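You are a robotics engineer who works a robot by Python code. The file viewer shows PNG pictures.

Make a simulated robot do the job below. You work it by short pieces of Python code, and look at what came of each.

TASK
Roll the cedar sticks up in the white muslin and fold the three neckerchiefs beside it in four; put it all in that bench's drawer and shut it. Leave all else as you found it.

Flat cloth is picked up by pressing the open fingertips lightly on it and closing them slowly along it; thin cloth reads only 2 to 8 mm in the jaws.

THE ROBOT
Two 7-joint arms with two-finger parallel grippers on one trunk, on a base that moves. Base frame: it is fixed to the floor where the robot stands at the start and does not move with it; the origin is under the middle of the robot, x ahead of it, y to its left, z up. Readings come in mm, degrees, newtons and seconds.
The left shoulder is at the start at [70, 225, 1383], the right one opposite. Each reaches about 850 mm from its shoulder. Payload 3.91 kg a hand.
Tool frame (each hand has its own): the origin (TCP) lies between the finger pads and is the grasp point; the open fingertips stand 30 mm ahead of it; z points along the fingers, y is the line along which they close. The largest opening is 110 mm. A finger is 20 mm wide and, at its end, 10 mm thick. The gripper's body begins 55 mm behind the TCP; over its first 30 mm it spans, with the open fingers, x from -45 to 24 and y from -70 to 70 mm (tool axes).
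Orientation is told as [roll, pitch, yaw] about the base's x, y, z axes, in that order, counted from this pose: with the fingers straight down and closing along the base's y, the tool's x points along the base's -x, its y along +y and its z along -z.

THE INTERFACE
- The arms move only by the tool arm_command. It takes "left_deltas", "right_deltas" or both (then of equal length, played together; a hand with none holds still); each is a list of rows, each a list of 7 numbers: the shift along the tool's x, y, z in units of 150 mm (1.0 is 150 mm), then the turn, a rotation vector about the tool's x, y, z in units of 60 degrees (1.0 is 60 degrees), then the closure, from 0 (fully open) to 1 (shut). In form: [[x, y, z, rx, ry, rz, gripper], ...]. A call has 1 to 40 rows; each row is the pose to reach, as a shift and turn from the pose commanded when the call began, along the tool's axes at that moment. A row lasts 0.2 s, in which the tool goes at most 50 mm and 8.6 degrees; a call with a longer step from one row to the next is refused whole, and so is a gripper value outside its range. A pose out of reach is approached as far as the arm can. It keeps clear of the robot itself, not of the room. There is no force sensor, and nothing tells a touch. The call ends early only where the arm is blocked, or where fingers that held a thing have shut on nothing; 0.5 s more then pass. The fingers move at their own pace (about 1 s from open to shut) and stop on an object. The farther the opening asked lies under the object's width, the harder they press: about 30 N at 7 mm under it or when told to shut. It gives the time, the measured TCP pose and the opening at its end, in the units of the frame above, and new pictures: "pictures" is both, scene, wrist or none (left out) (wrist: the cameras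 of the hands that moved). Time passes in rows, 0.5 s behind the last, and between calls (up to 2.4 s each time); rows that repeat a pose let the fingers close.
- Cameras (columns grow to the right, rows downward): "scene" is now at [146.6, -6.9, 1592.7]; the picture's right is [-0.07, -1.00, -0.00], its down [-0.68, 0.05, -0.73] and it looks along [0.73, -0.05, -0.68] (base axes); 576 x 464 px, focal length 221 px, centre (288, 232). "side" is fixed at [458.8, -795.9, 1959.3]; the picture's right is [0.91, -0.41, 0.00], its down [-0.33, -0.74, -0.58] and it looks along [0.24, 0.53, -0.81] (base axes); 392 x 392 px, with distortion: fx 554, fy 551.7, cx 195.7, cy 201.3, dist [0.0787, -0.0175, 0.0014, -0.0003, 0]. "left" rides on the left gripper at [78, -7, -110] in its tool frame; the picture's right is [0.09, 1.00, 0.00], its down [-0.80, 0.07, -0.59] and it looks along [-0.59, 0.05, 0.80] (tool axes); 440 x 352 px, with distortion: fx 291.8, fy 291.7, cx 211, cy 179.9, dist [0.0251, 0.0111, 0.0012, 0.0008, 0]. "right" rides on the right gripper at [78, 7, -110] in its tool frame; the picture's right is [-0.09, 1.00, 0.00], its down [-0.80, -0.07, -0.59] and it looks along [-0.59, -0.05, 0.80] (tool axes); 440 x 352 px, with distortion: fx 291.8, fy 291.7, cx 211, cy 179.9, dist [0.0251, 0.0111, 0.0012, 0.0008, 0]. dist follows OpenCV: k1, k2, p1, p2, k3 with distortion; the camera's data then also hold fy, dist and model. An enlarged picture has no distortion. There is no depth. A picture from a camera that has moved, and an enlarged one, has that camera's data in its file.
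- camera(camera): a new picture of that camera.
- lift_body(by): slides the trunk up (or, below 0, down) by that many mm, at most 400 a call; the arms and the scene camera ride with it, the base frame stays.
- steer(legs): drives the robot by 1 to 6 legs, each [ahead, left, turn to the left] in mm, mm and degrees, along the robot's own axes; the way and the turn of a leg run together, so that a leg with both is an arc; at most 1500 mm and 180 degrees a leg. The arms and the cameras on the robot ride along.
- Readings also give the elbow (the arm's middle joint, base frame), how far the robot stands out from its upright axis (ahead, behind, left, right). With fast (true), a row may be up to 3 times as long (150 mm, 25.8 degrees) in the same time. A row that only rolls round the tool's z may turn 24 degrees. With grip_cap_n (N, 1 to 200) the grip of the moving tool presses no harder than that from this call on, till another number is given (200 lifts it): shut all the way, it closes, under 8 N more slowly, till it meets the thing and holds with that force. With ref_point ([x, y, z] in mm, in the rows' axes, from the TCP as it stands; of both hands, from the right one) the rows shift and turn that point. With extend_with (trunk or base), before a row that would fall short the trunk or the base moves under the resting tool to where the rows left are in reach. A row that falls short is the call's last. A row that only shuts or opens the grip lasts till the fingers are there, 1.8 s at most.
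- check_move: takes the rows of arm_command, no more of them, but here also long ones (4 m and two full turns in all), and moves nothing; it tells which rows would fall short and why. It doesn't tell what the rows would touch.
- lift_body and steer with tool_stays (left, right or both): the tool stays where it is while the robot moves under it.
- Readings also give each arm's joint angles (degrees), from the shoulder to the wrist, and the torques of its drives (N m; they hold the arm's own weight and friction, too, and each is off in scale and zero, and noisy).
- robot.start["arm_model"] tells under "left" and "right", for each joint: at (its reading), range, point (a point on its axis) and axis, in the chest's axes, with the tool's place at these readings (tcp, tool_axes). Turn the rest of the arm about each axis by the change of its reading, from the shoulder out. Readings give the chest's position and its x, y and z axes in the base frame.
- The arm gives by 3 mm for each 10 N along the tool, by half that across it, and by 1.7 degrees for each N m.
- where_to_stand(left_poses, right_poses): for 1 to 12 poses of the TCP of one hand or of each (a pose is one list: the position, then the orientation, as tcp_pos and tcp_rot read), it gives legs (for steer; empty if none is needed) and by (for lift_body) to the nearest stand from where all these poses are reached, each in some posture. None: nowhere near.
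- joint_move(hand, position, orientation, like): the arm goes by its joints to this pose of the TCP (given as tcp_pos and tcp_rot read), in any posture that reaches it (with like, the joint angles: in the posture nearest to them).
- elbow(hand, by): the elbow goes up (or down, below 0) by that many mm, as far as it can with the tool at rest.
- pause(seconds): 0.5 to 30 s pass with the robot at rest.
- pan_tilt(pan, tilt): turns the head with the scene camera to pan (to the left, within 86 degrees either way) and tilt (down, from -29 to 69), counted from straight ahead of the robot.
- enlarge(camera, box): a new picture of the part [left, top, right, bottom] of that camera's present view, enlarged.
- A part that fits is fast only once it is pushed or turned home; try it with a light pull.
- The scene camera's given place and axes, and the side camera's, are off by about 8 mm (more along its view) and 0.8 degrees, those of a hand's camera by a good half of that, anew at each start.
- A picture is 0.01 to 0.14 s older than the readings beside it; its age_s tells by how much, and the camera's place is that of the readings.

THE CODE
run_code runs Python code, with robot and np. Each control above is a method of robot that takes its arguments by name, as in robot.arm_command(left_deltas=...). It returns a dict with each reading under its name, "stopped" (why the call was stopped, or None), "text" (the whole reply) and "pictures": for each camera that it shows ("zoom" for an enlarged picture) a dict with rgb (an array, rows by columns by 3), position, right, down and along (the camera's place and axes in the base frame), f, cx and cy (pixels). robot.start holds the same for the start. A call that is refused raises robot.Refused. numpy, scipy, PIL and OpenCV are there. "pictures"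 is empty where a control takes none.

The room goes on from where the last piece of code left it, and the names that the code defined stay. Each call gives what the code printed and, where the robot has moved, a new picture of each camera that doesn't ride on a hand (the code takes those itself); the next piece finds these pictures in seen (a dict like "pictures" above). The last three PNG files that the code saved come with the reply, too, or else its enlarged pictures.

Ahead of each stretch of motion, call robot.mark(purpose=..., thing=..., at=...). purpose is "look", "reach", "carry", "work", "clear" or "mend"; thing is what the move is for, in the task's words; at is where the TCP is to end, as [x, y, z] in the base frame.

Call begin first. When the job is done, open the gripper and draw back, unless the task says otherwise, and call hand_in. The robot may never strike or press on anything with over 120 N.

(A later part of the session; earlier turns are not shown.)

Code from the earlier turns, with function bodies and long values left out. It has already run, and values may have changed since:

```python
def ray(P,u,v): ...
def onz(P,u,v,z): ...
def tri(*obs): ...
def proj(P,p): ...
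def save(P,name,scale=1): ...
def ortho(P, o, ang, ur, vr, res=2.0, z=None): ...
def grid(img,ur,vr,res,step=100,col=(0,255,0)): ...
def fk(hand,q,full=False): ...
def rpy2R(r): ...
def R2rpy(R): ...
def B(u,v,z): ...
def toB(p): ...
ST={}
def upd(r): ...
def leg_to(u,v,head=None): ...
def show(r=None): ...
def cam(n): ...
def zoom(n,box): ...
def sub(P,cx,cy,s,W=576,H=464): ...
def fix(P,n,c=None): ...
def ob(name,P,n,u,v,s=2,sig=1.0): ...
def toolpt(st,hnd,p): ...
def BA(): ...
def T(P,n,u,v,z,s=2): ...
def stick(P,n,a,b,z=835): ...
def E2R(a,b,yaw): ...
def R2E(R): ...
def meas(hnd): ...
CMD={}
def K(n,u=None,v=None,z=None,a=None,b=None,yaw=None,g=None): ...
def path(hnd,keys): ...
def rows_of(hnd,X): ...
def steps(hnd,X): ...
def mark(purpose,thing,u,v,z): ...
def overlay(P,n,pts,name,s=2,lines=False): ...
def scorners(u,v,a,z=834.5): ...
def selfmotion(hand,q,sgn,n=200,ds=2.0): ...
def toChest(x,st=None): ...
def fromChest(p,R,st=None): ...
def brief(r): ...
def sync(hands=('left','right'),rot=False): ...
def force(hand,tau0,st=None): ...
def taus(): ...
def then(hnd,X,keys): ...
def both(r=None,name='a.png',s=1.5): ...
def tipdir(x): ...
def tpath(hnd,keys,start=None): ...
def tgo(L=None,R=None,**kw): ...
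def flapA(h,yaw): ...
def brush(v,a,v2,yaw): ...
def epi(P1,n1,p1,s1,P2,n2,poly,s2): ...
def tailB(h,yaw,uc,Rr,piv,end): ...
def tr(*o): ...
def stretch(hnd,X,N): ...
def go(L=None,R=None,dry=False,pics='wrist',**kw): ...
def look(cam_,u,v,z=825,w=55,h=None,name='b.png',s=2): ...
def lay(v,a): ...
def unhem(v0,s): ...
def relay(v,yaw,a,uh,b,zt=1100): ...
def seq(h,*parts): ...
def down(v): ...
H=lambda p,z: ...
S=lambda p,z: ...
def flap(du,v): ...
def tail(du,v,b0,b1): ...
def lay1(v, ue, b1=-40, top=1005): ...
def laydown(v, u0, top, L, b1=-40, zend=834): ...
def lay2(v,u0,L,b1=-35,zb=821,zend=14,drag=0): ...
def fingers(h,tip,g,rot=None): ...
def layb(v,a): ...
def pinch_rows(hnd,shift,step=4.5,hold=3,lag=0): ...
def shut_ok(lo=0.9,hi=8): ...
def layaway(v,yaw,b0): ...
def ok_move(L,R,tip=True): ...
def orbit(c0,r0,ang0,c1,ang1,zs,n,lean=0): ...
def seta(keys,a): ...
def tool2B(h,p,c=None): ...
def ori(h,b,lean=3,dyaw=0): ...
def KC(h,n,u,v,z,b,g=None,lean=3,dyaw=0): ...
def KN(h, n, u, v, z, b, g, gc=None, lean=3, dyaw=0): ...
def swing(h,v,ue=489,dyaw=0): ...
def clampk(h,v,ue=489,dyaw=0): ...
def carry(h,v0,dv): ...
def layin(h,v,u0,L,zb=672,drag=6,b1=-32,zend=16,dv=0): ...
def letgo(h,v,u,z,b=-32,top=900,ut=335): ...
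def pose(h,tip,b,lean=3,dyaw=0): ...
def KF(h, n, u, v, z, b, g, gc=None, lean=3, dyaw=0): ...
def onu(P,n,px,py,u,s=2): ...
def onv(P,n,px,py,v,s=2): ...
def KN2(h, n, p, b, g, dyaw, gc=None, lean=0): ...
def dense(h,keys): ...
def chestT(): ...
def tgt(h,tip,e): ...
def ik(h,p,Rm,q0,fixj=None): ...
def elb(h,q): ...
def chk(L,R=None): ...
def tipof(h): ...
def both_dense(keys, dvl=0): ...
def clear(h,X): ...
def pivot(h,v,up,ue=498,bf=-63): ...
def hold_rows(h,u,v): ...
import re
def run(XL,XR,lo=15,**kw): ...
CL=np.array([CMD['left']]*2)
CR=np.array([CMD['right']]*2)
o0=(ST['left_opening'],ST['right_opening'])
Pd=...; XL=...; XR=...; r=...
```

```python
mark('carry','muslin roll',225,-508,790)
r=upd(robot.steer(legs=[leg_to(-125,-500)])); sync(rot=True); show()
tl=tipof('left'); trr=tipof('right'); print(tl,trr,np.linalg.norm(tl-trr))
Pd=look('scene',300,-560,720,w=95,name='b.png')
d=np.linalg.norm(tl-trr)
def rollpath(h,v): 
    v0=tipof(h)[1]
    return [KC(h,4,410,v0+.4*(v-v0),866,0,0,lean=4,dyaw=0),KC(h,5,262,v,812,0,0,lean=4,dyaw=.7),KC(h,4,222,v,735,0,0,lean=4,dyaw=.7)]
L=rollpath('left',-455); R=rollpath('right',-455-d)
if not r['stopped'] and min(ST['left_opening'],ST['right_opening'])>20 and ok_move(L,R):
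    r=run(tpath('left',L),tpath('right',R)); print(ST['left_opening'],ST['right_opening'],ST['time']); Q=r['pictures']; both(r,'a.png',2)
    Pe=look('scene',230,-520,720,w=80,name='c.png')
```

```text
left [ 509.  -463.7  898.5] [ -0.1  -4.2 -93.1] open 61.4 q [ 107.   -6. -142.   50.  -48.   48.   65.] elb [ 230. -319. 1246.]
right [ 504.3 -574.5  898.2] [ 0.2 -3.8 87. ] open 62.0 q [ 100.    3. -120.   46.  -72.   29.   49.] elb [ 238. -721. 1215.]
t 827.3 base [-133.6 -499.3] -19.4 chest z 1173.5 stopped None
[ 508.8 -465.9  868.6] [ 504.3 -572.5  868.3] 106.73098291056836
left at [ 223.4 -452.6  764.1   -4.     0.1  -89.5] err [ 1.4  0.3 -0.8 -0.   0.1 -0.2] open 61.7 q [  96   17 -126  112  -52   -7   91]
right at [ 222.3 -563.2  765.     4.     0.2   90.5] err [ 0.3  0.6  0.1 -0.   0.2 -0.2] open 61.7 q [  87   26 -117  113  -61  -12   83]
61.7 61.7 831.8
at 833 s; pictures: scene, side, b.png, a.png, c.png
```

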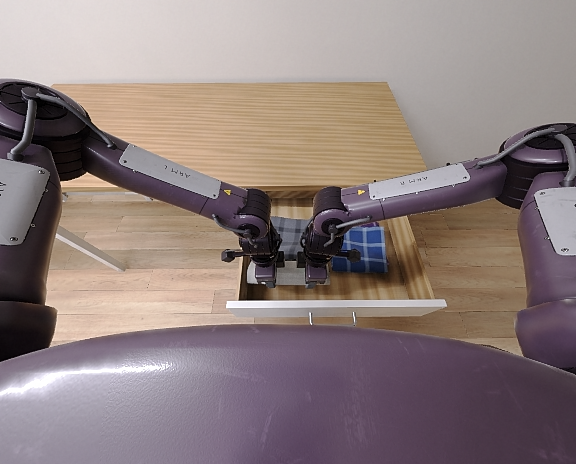

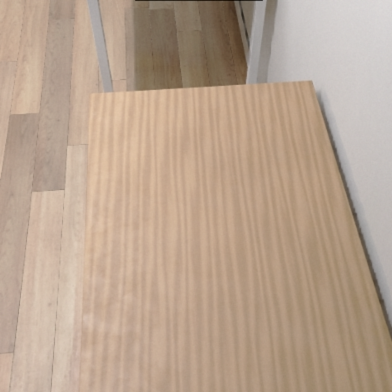

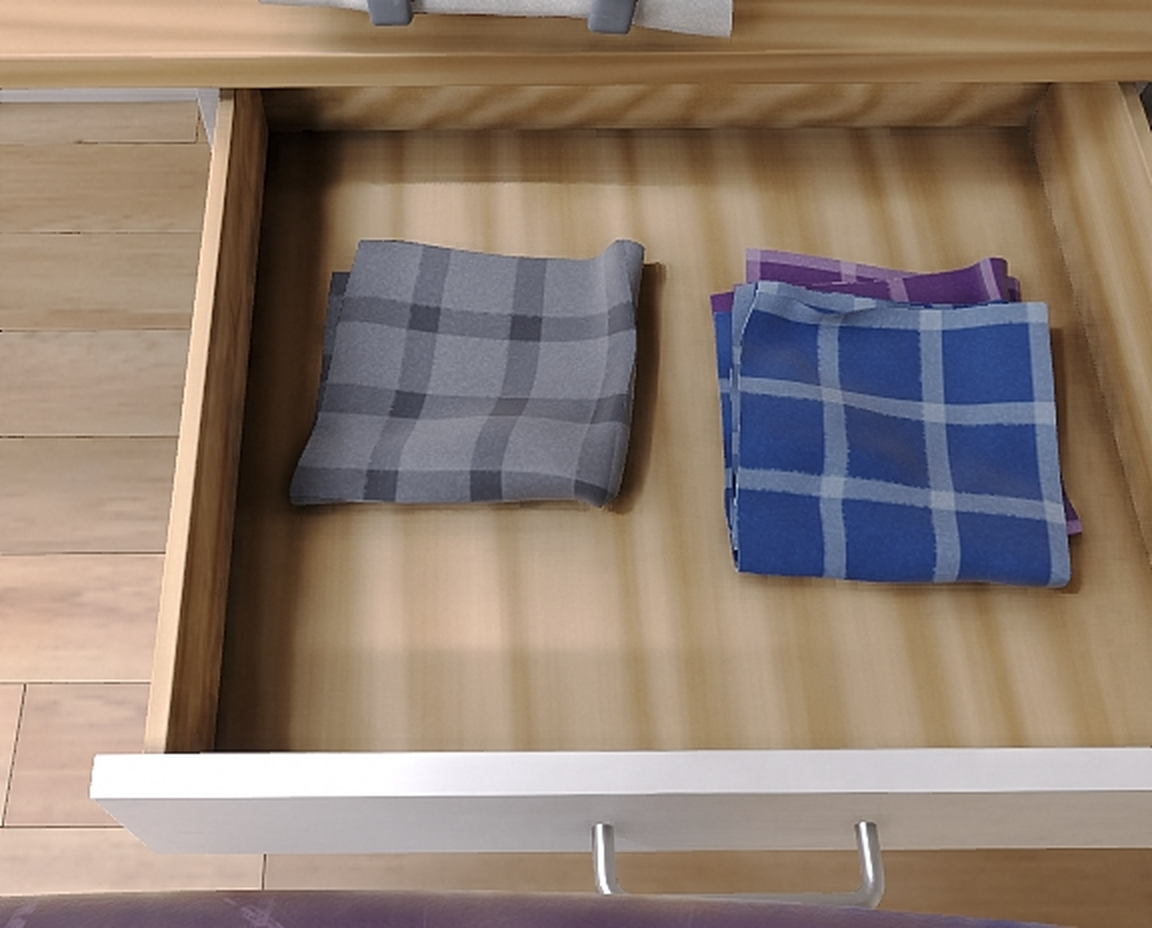

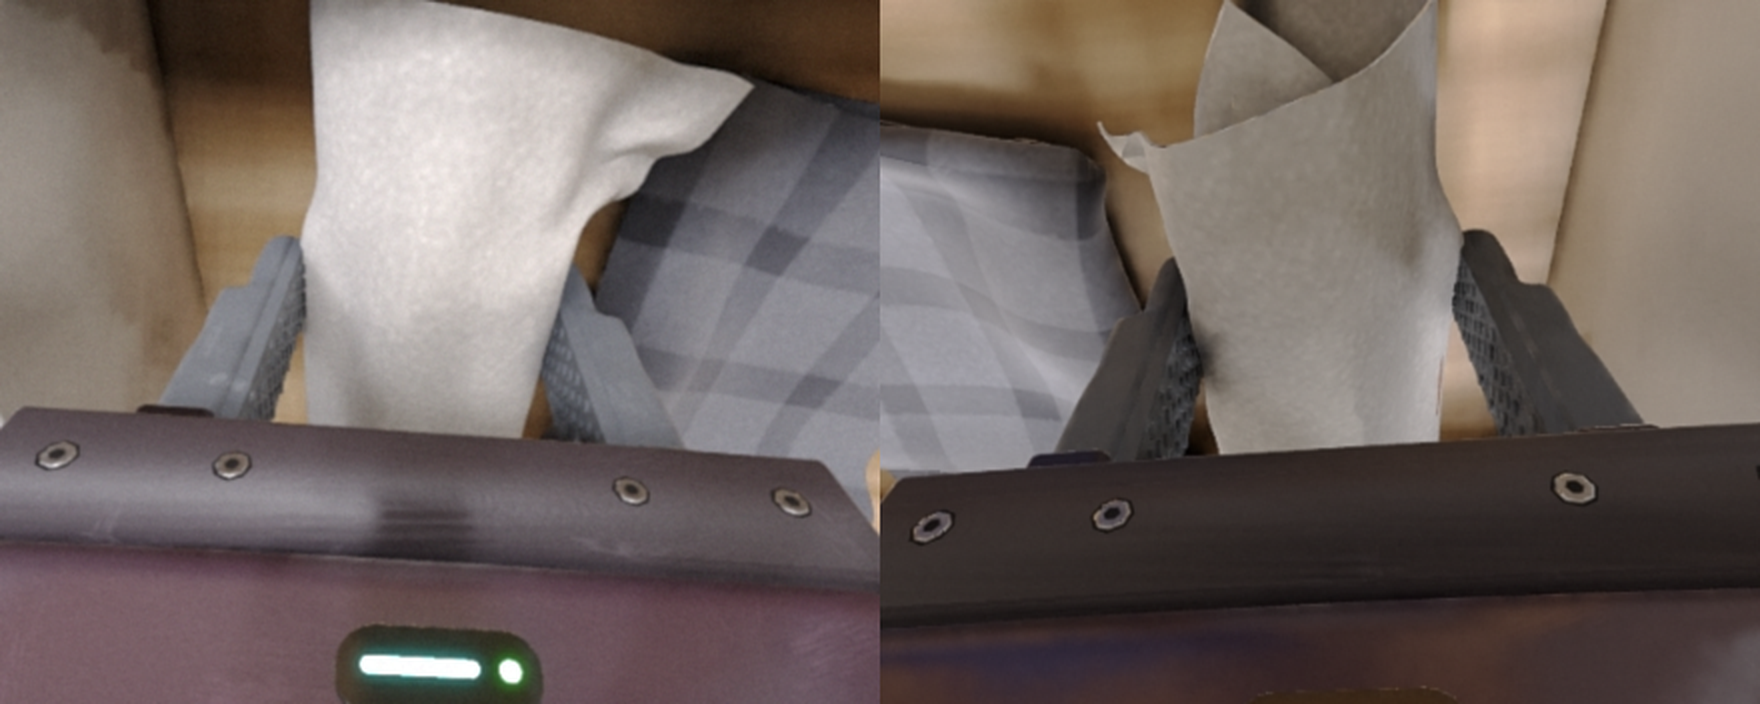

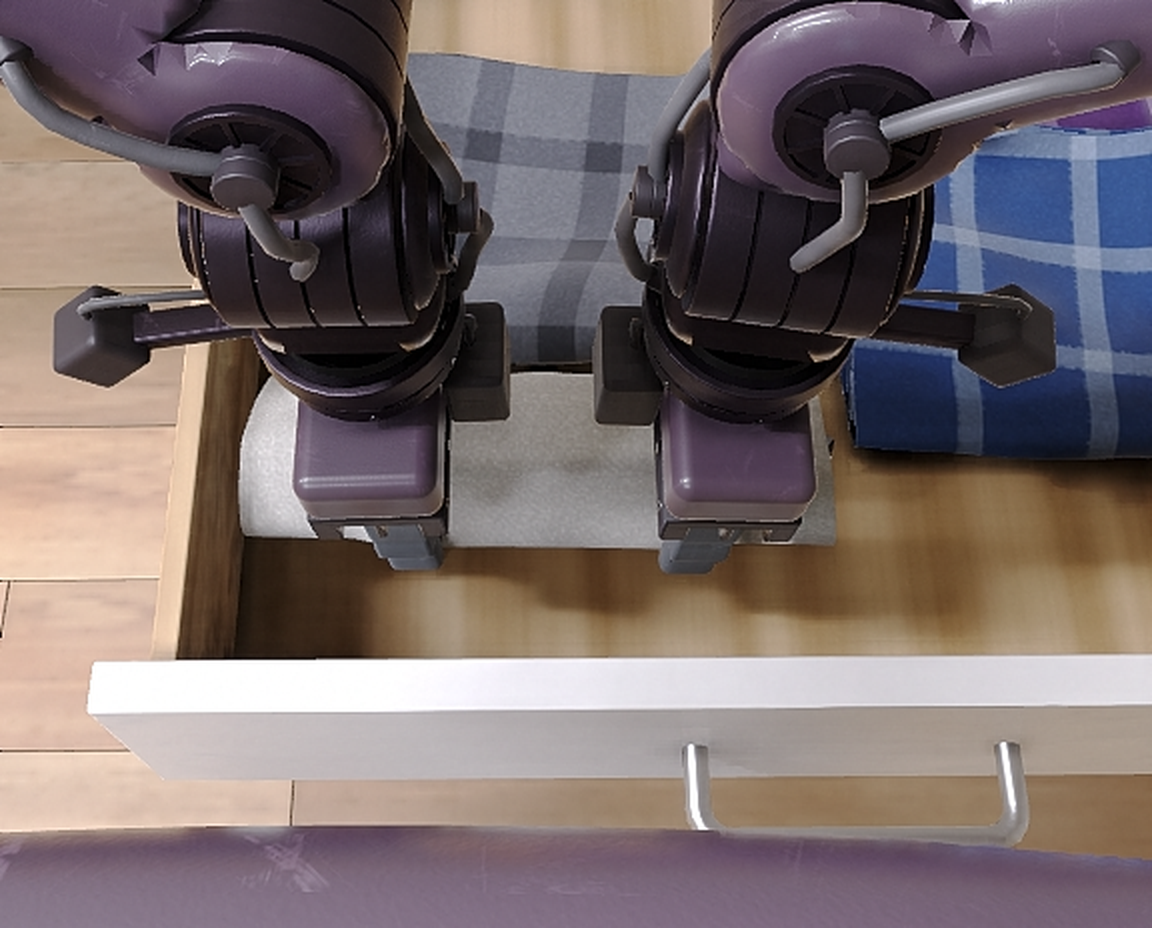

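```python
fw=[T(Q['left'],'left',185,180,672)[0],T(Q['right'],'right',1575-880,150,672)[0],T(Pe,'scene',420,658,785)[0],T(Pe,'scene',720,657,785)[0]]; print(np.round(fw,1))
uc=max(219,max(fw[2:])+78); print(uc)
mark('carry','muslin roll',uc+4,-508,705)
def setdown(h,v): return [KC(h,3,uc-1,v,700,0,0,lean=4,dyaw=.7),KC(h,3,uc+4,v,675.5,0,0,lean=4,dyaw=.7)]
L=setdown('left',-456); R=setdown('right',-456-d)
if ok_move(L,R):
    r=run(tpath('left',L),tpath('right',R)); both(r,'b.png',1.5)
    mark('clear','muslin roll',uc+40,-508,870)
    def rel(h,v): return [KC(h,2,uc+4,v,676,0,66,lean=4,dyaw=.7),KC(h,2,uc+4,v,678,0,80,lean=4,dyaw=.7),KC(h,3,uc+4,v,735,0,82,lean=4,dyaw=.7),KC(h,4,uc+50,v+(12 if h=='left' else -22),835,-5,82,lean=4,dyaw=.7)]
    for h in('left','right'): CMD[h][6]=61.5
    L=rel('left',-456); R=rel('right',-456-d)
    if ok_move(L,R):
        r=run(tpath('left',L),tpath('right',R),grip_cap_n=200); Q=r['pictures']; both(r,'a.png',2)
        Pe=look('scene',230,-520,690,w=70,name='c.png'); print(ST['time'])
```

```text
[140.3 138.7 135.1 136.1]
219
left at [ 224.1 -454.2  705.2   -4.1    0.1  -89.5] err [ 1.1 -0.3 -0.2 -0.1  0.1 -0.2] open 61.4 q [  86   16 -127  104  -49  -12   85]
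right at [ 223.4 -564.   705.7    4.1    0.2   90.5] err [ 0.3  0.8  0.3  0.1  0.2 -0.2] open 61.7 q [  80   24 -120  105  -54  -16   77]
left at [ 266.6 -442.6  864.2   -3.8   -4.8  -89.8] err [ 0.3 -0.6 -0.6  0.2  0.2 -0.2] open 82.5 q [ 106   25 -116  117  -62   -1   91]
right at [ 266.3 -585.6  865.1    4.2   -5.    91.2] err [-0.1  1.3  0.3  0.1 -0.1  0.2] open 80.9 q [ 100   34 -110  120  -69   -5   83]
838.7
at 839 s; pictures: scene, side, b.png, a.png, c.png
```

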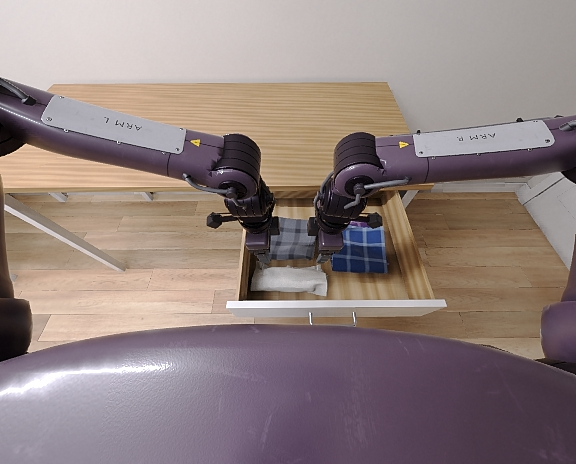

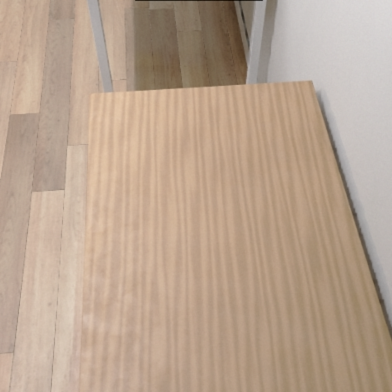

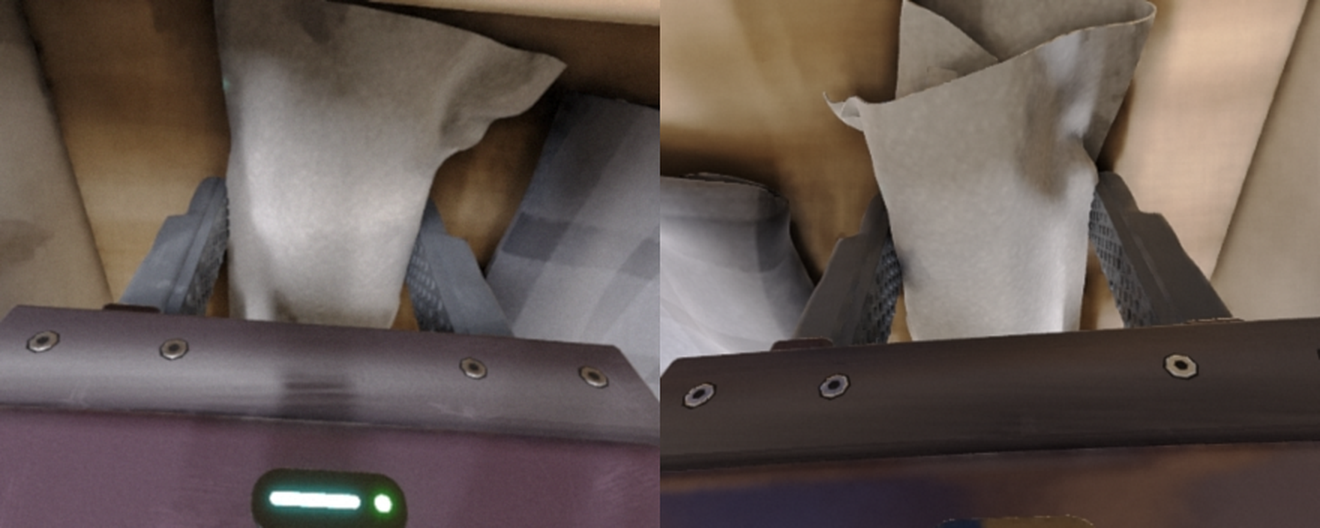

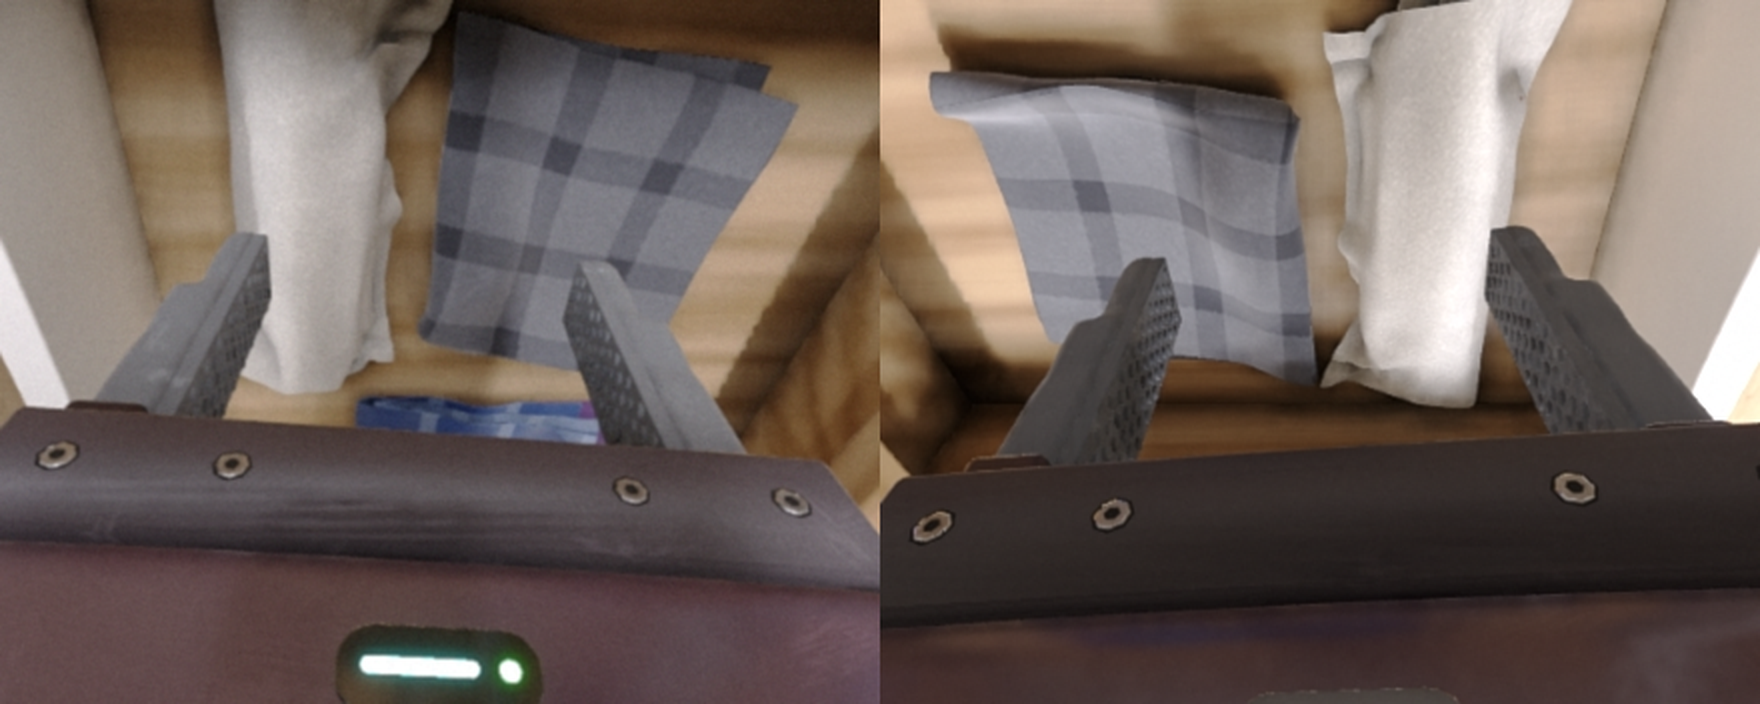

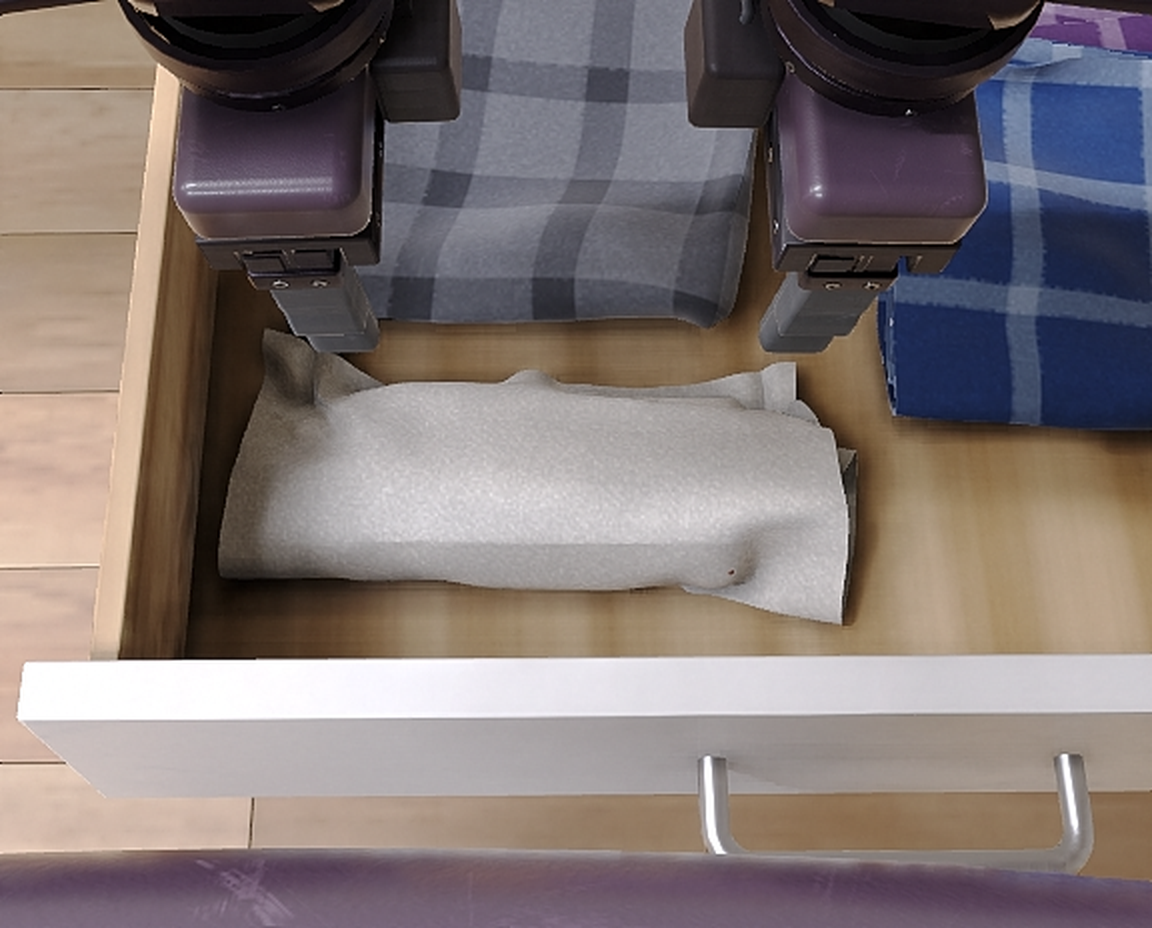

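```python
Pe2=look('scene',230,-520,690,w=70,name='c.png')
print(np.abs(Pe2['rgb'].astype(int)-Pe['rgb'].astype(int)).mean())
for vh in(-623,-650):
  for u1,z1 in((120,835),(100,830)):
    R=[KC('right',5,u1,vh-5,z1,-28,40,lean=1),KC('right',3,66,vh,775,-42,26,lean=0),KC('right',2,68,vh,740,-45,24,lean=0),KC('right',3,96,vh,711,-45,24,lean=0),KC('right',12,478,vh+5,711,-45,24,lean=0)]
    print(vh,u1,chk(None,R))
```

```text
0.7819621547733078
-623 120 right hand would fall short: row 4, 5, 6, 7, 8, 9, 10, 11, 12, 13, 14, 15, 16, 17 (row 4: joint 4, 5 at its end (1 is at the shoulder); short by 32.0 mm and 4.0 degrees; another posture of the arm reaches the last pose; with exten
-623 100 right hand would fall short: row 4, 5, 6, 7, 8, 9, 10, 11, 12, 13, 14, 15, 16, 17, 18 (row 4: joint 4, 5 at its end (1 is at the shoulder); short by 35.0 mm and 4.0 degrees; another posture of the arm reaches the last pose; with e
-650 120 right hand would fall short: row 4, 5, 6, 7, 8, 9, 10, 11, 12, 13, 14, 15, 16, 18, 19, 20, 21, 22, 23, 24 (row 4: joint 4, 5 at its end (1 is at the shoulder); short by 41.0 mm and 6.0 degrees; another posture of the arm reaches t
-650 100 right hand would fall short: row 4, 5, 6, 7, 8, 9, 10, 11, 12, 13, 14, 15, 16, 17, 18, 20, 21, 22, 23, 24, 25, 26, 27, 28 (row 4: joint 4, 5 at its end (1 is at the shoulder); short by 37.0 mm and 4.0 degrees; another posture of t
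at 839 s; pictures: scene, side, c.png
```

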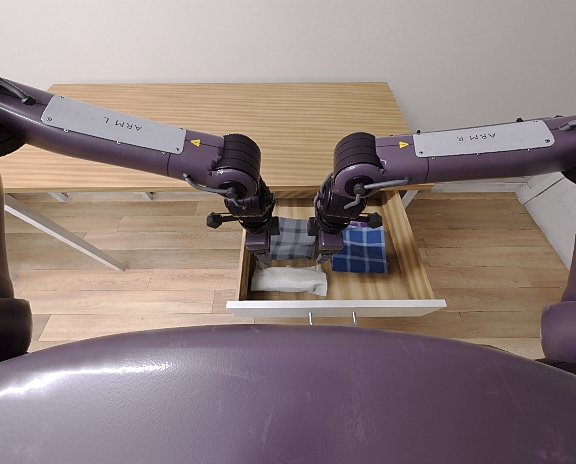

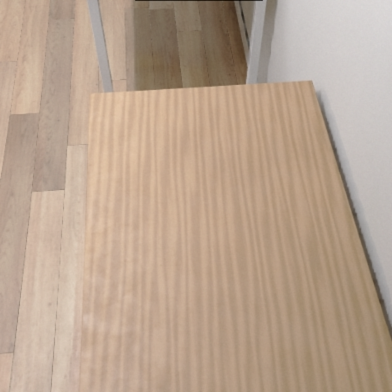

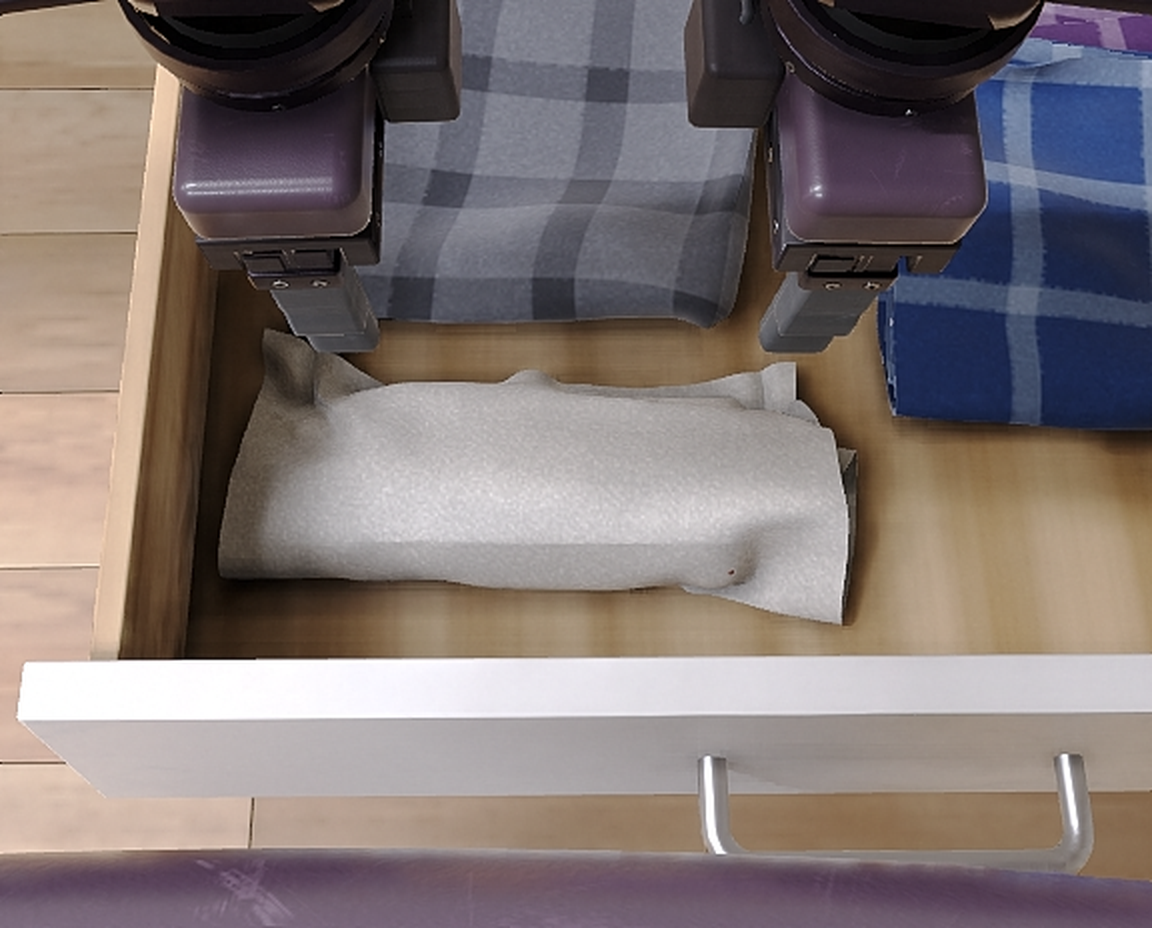

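```python
def tgt2(h,tip,e,du=0,dv=0,dz=0): return tgt(h,np.array(tip)-[du,dv,dz],e)
way=[((110,-623,830),-25),((66,-623,775),-42),((68,-623,740),-45),((96,-623,711),-45),((280,-621,711),-45),((478,-618,711),-45)]
for du,dv,dz in[(0,0,150),(-60,0,150),(-60,0,100),(0,80,150),(-140,0,0),(-100,0,60)]:
    q=np.array(ST['right_joint angles']); print(du,dv,dz)
    for tip,b in way:
        p,Rm=tgt2('right',tip,ori('right',b,0),du,dv,dz); q,err=ik('right',p,Rm,q); print('   ',np.round(q),round(err,1))
print(robot.where_to_stand(right_poses=[pose('right',t,b,0) for t,b in way])['text'])
```

```text
0 0 150
    [  67.   27. -131.  127.  -62.  -72.   98.] 0.0
    [  49.   15. -142.  110.  -53. -100.  104.] 0.0
    [  45.    8. -147.  100.  -54.  -98.  110.] 0.0
    [  41.    1. -147.   86.  -84.  -92.  141.] 6.0
    [  60.   19. -147.   88.   17.  -64.   38.] 0.0
    [  60.   13. -131.   55.   -4.  -36.   42.] 0.0
-60 0 150
    [  79.   26. -137.  124.  -48.  -60.   88.] 0.0
    [  60.   11. -147.  111.  -46.  -89.  102.] 0.0
    [  50.    2. -147.   94.  -82.  -89.  139.] 1.7
    [  53.    4. -147.   92.  -53.  -84.  109.] 19.2
    [  65.   15. -147.   81.    2.  -57.   52.] 0.0
    [  58.    2. -139.   33.   -8.  -22.   52.] 0.0
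-60 0 100
    [  81.   28. -128.  132.  -67.  -58.  102.] 0.0
    [  58.   23. -135.  120.  -58.  -95.   99.] 0.0
    [  57.   15. -142.  111.  -56.  -95.  105.] 0.0
    [  58.    4. -147.  101.  -73.  -86.  130.] 1.5
    [  74.   18. -147.   93.   -4.  -60.   56.] 0.0
    [  70.    8. -139.   52.  -12.  -28.   55.] 0.0
0 80 150
    [  61.   62. -147.  132.   36.  -61.   -8.] 0.0
    [  14.   49. -125.  108.   84.  -39.  -45.] 0.0
    [  12.   44. -124.   97.   83.  -38.  -38.] 0.0
    [  14.   43. -121.   91.   74.  -39.  -31.] 0.0
    [  27.   45. -104.   88.   38.  -41.  -16.] 0.0
    [ 38.  30. -89.  58.   7. -28.  -4.] 0.0
-140 0 0
    [  99.   36. -117.  135.  -72.  -34.   97.] 0.0
    [  61.   45. -109.  136.  -58.  -85.   72.] 0.0
    [  71.   32. -128.  128.  -58.  -86.   89.] 0.0
    [  81.   20. -141.  121.  -48.  -78.   95.] 0.0
    [  94.   16. -147.   99.  -23.  -48.   74.] 0.0
    [  83.    3. -146.   49.  -19.  -14.   65.] 0.0
-100 0 60
    [  90.   32. -124.  134.  -68.  -48.   99.] 0.0
    [  64.   30. -129.  127.  -59.  -90.   92.] 0.0
    [  65.   20. -138.  119.  -57.  -91.  101.] 0.0
    [  71.   10. -147.  112.  -51.  -82.  107.] 0.0
    [  83.   16. -147.   95.  -14.  -55.   66.] 0.0
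    [  75.    5. -143.   49.  -15.  -21.   60.] 0.0
legs: [[0.0, 0.0, 15.0]]
by: 100.0
at 839 s; pictures: scene, side
```

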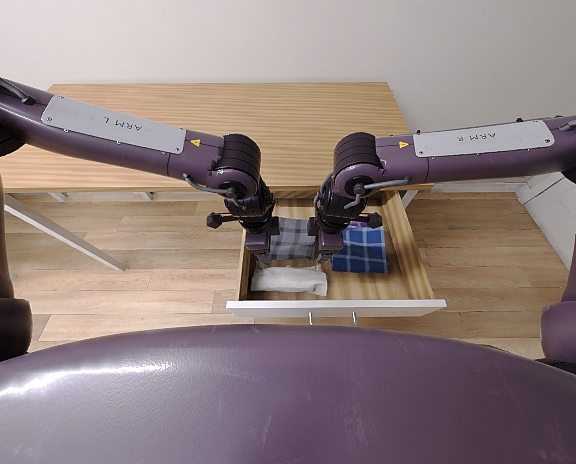

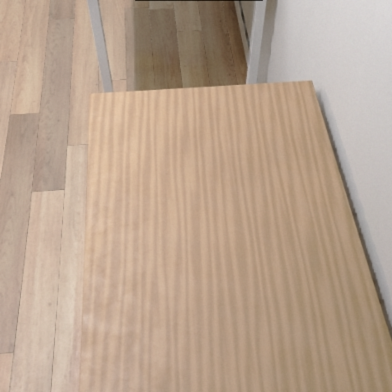

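```python
for p in [(713,757),(1068,755)]: print('post',onu(Pe2,'scene',*p,117),T(Pe2,'scene',*p,722))
print('bar',T(Pe2,'scene',1040,865,722),T(Pe2,'scene',900,862,722))
def KB(n,ub,b,g=18,dz=0,push=True,depth=15):
    vb=-618-(465-ub)*0.0128; f=np.array([np.sin(np.radians(-b)),-np.cos(np.radians(b))]); c=np.array([np.cos(np.radians(b)),np.sin(np.radians(-b))])
    t=np.array([ub,722])+depth*f+((g/2-5.5)*c if push else 0)
    return KC('right',n,t[0],vb,t[1]+dz,b,g,lean=0,dyaw=.7)
for b0 in(-20,-15,-10):
    R=[KC('right',5,130,-615,825,b0+4,40,lean=1),KB(3,85,b0,24,push=False,depth=-50),KB(3,85,b0,24,push=False)]
    R2=R+[KB(2,87,b0),KB(8,250,-36),KB(5,380,-45),KB(6,468,-45)]
    print(b0,chk(None,R),'|',chk(None,R2))
```

```text
post [ 117.  -562.7  728.3] [ 118.2 -563.3  722. ]
post [ 117.  -679.2  735.1] [ 119.6 -682.9  722. ]
bar [  85.  -668.7  722. ] [  85.7 -623.   722. ]
-20 right hand would fall short: row 5, 6, 7, 8, 9, 10, 11 (row 5: joint 4, 5 at its end (1 is at the shoulder); short by 28.0 mm and 2.0 degrees; another posture of the arm reaches the last pose; with extend_with the robot looks for  | right hand would fall short: row 5, 6, 7, 8, 9, 10, 11, 12, 13, 14, 15 (row 5: joint 4, 5 at its end (1 is at the shoulder); short by 28.0 mm and 2.0 degrees; another posture of the arm reaches the last pose; with extend_with the 
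-15 right hand would fall short: row 5, 6, 7, 8, 9, 10, 11 (row 5: joint 4, 5 at its end (1 is at the shoulder); short by 15.0 mm and 1.0 degrees; another posture of the arm reaches the last pose; with extend_with the robot looks for  | right hand would fall short: row 5, 6, 7, 8, 9, 10, 11, 12, 13, 14 (row 5: joint 4, 5 at its end (1 is at the shoulder); short by 15.0 mm and 1.0 degrees; another posture of the arm reaches the last pose; with extend_with the robo
-10 right hand would fall short: row 6, 7, 8, 9 (row 6: joint 4, 5 at its end (1 is at the shoulder); short by 25.0 mm and 1.0 degrees; another posture of the arm reaches the last pose; with extend_with the robot looks for a place fro | right hand would fall short: row 6, 7, 8, 9 (row 6: joint 4, 5 at its end (1 is at the shoulder); short by 25.0 mm and 1.0 degrees; another posture of the arm reaches the last pose; with extend_with the robot looks for a place fro
at 839 s; pictures: scene, side
```

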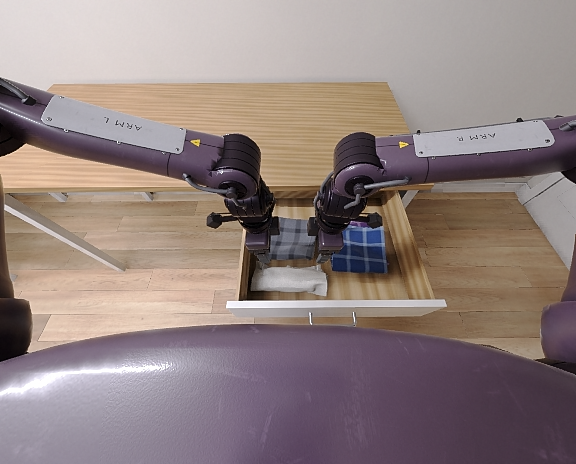

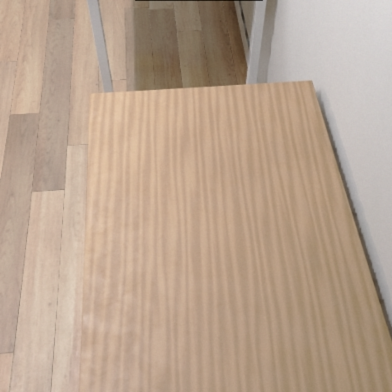

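```python
mark('reach','drawer handle',80,-623,736)
upd(robot.lift_body(by=120)); sync(rot=True); show()
for b0 in(-20,-15,-10):
    R=[KC('right',6,150,-613,845,b0+6,44,lean=1),KB(3,85,b0,24,push=False,depth=-62),KB(3,85,b0,24,push=False)]
    L=[KC('left',12,250,-290,930,-12,60,lean=0)]
    R2=R+[KB(2,87,b0),KB(8,250,-36),KB(5,380,-45),KB(6,468,-45)]
    a,b=chk(L,R),chk(L,R2); print(b0,a,'|',b)
    if a=='OK' and b=='OK': break
for x in tpath('right',R):
    Rm=E2R(*x[3:6]); t=x[:3]+30*Rm[:,2]; c=-Rm[:,1]; print(np.round(t-c*(x[6]/2+10)),np.round(t+c*(x[6]/2+10)))
```

```text
left [ 267.1 -442.4  983.5] [  4.8  -3.8 -89.8] open 82.5 q [ 106.   25. -116.  117.  -62.   -1.   91.] elb [ 214. -164. 1363.]
right [ 266.6 -586.6  983.5] [-5.1 -4.1 91.2] open 80.9 q [ 100.   34. -111.  120.  -68.   -5.   83.] elb [ 197. -874. 1334.]
t 840.8 base [-133.5 -499.2] -19.4 chest z 1293.9 stopped None
-20 OK | OK
[ 214. -587.  944.] [ 314. -585.  953.]
[ 202. -591.  929.] [ 296. -590.  940.]
[ 184. -596.  908.] [ 271. -596.  921.]
[ 163. -602.  884.] [ 241. -602.  898.]
[ 141. -608.  859.] [ 210. -608.  874.]
[ 119. -613.  837.] [ 181. -613.  853.]
[  90. -617.  817.] [ 144. -617.  832.]
[  58. -621.  795.] [ 103. -621.  810.]
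[  43. -623.  773.] [  84. -623.  788.]
[  50. -623.  744.] [  91. -623.  759.]
[  63. -623.  714.] [ 104. -623.  729.]
[  69. -623.  700.] [ 111. -623.  715.]
at 841 s; pictures: scene, side
```

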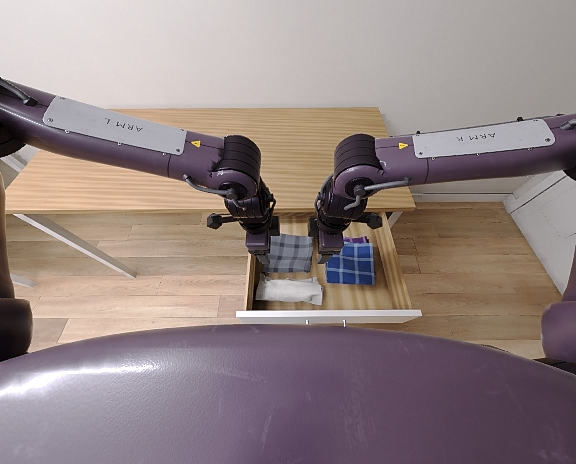

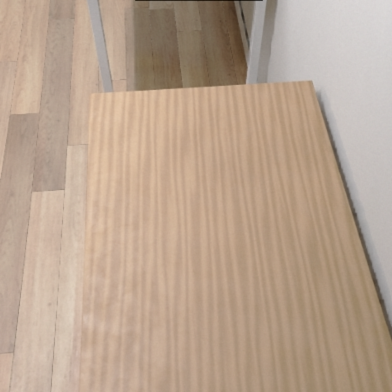

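```python
r=tgo(L,R); save(r['pictures']['right'],'a.png',2)
Pe3=look('scene',320,-620,690,w=100,name='c.png'); t0=taus()
```

```text
left at [ 242.9 -289.6  959.7   -0.1  -12.3  -90. ] err [-0.9  0.4  0.4 -0.1 -0.3 -0. ] open 61.4 q [ 103   57 -122  132  -65  -20   70]
right at [  79.2 -622.5  737.2   -0.   -20.    90.7] err [-0.6  0.5  1.1 -0.3 -0.   0. ] open 23.8 q [  65   18 -147  113  -28  -64   79]
at 844 s; pictures: scene, side, a.png, c.png
```

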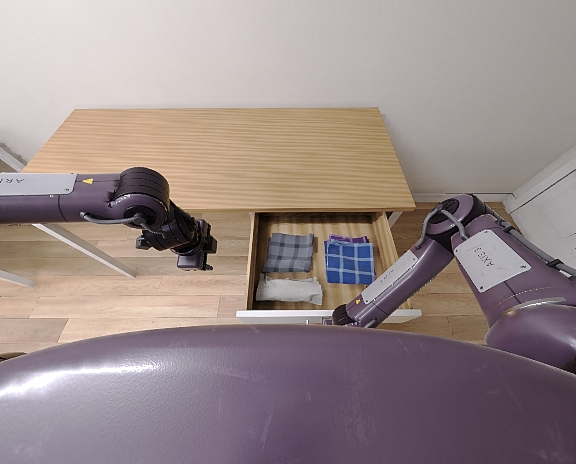

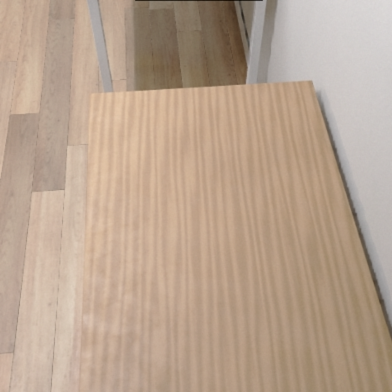

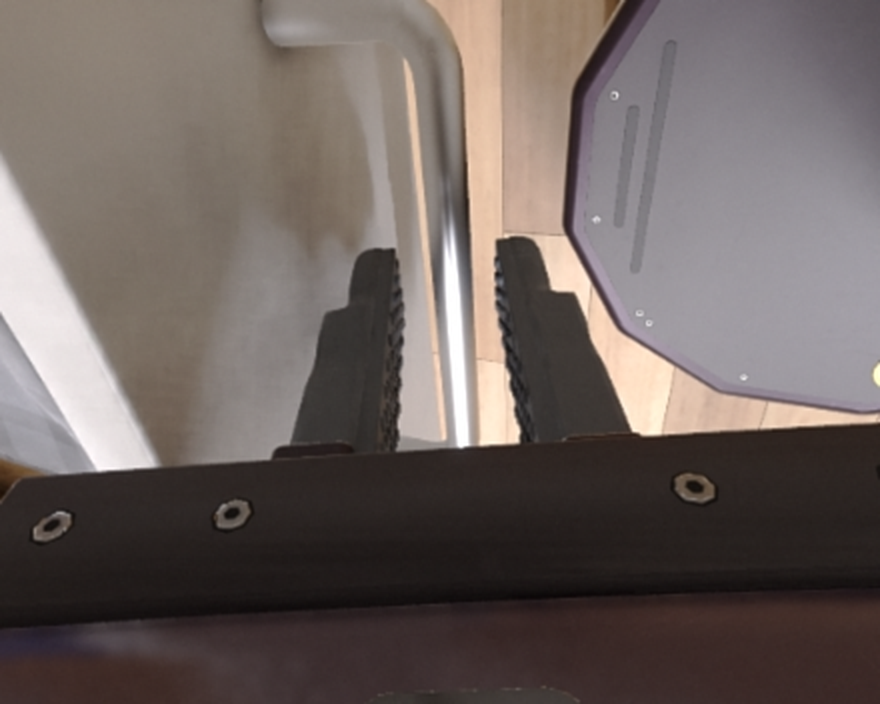

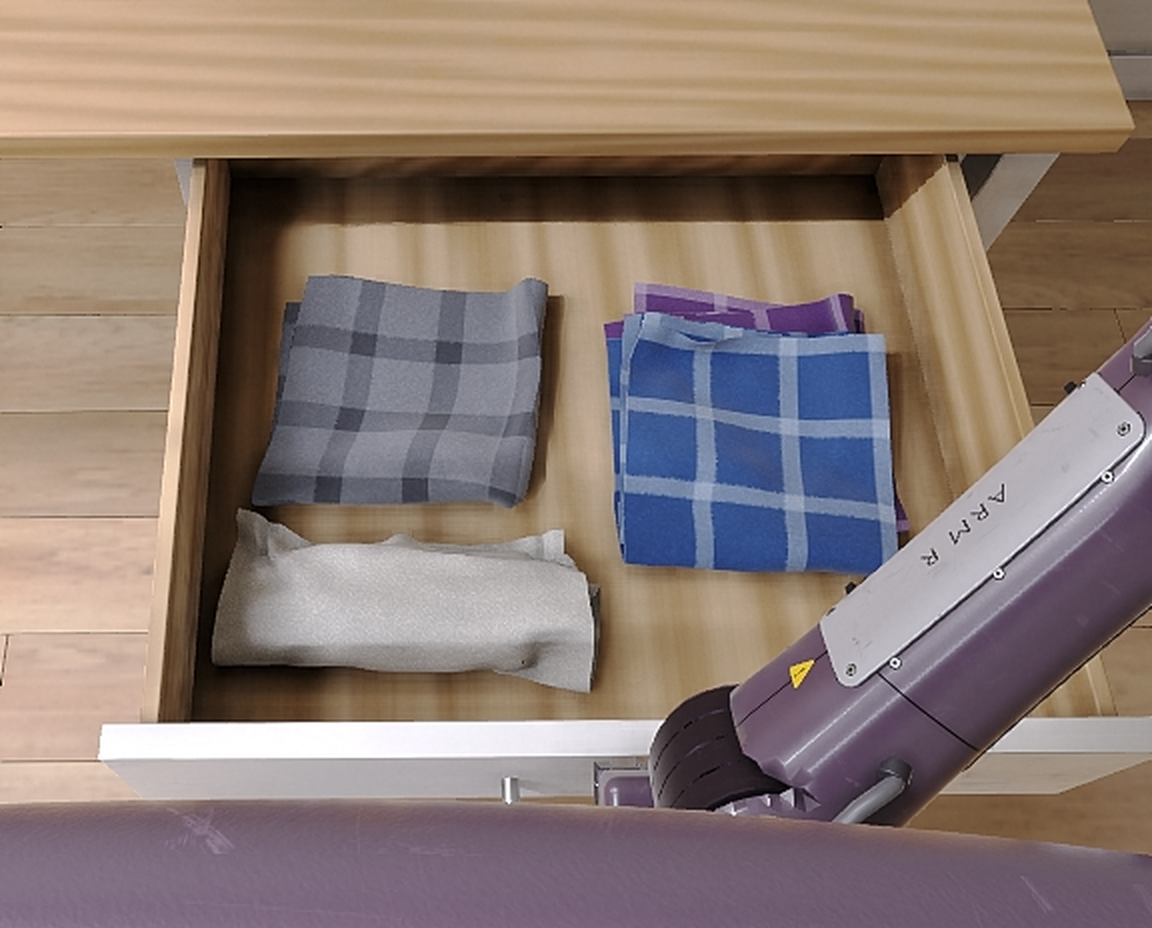

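```python
mark('work','drawer',215,-621,735)
R=[KB(2,87,-20),KB(12,220,-33)]
if ok_move(None,R):
    r=tgo(None,R); save(r['pictures']['right'],'a.png',1.5)
    Pe4=look('scene',400,-580,690,w=85,name='c.png')
```

```text
right at [ 211.8 -621.4  736.9    0.1  -32.3   90.9] err [-3.  -0.1  0.4 -0.3  0.7  0.1] open 18.5 q [  62   31 -136  104   -2  -62   39]
at 847 s; pictures: scene, side, a.png, c.png
```

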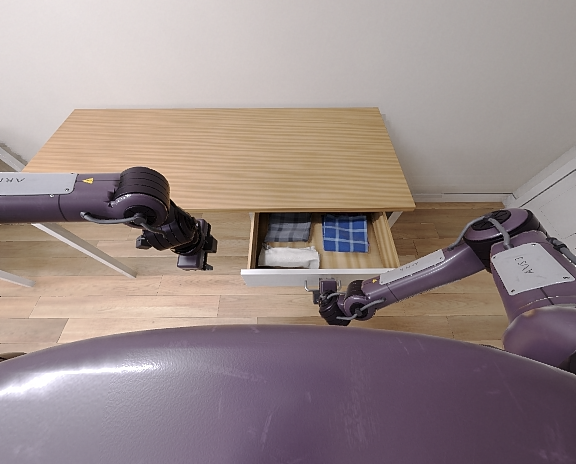

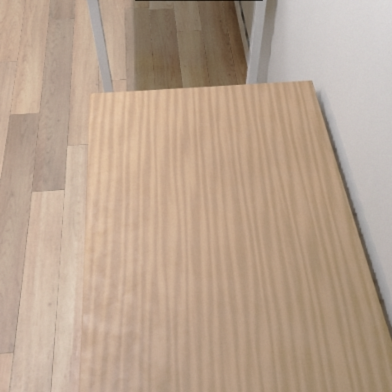

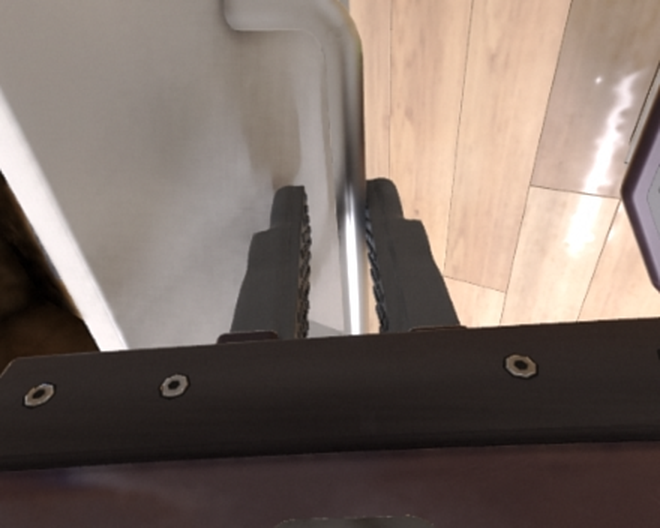

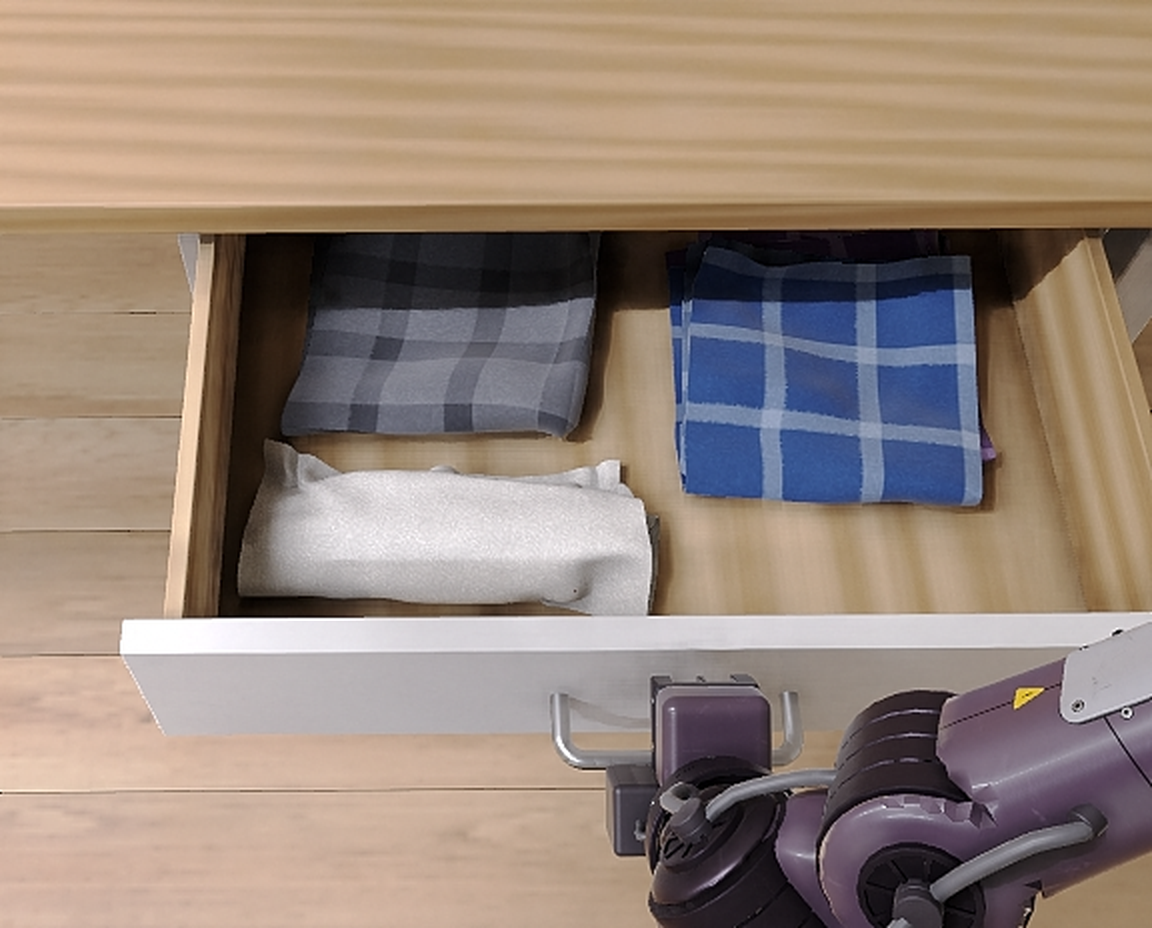

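```python
mark('work','drawer',461,-618,735)
R=[KB(8,350,-43),KB(6,450,-45),KB(4,473,-45)]
if ok_move(None,R):
    r=tgo(None,R); save(r['pictures']['right'],'a.png',1.5)
    print(meas('right')-CMD['right'][:6])
    Pe5=look('scene',480,-618,760,w=85,name='c.png')
```

```text
right at [ 458.9 -618.8  733.8    0.7  -44.4   91.3] err [-6.  -0.7 -1.3 -0.   0.6  0.3] open 19.5 q [  60   21 -121   65   -4  -39   30]
[-6.  -0.7 -1.3 -0.   0.6  0.3]
at 851 s; pictures: scene, side, a.png, c.png
```

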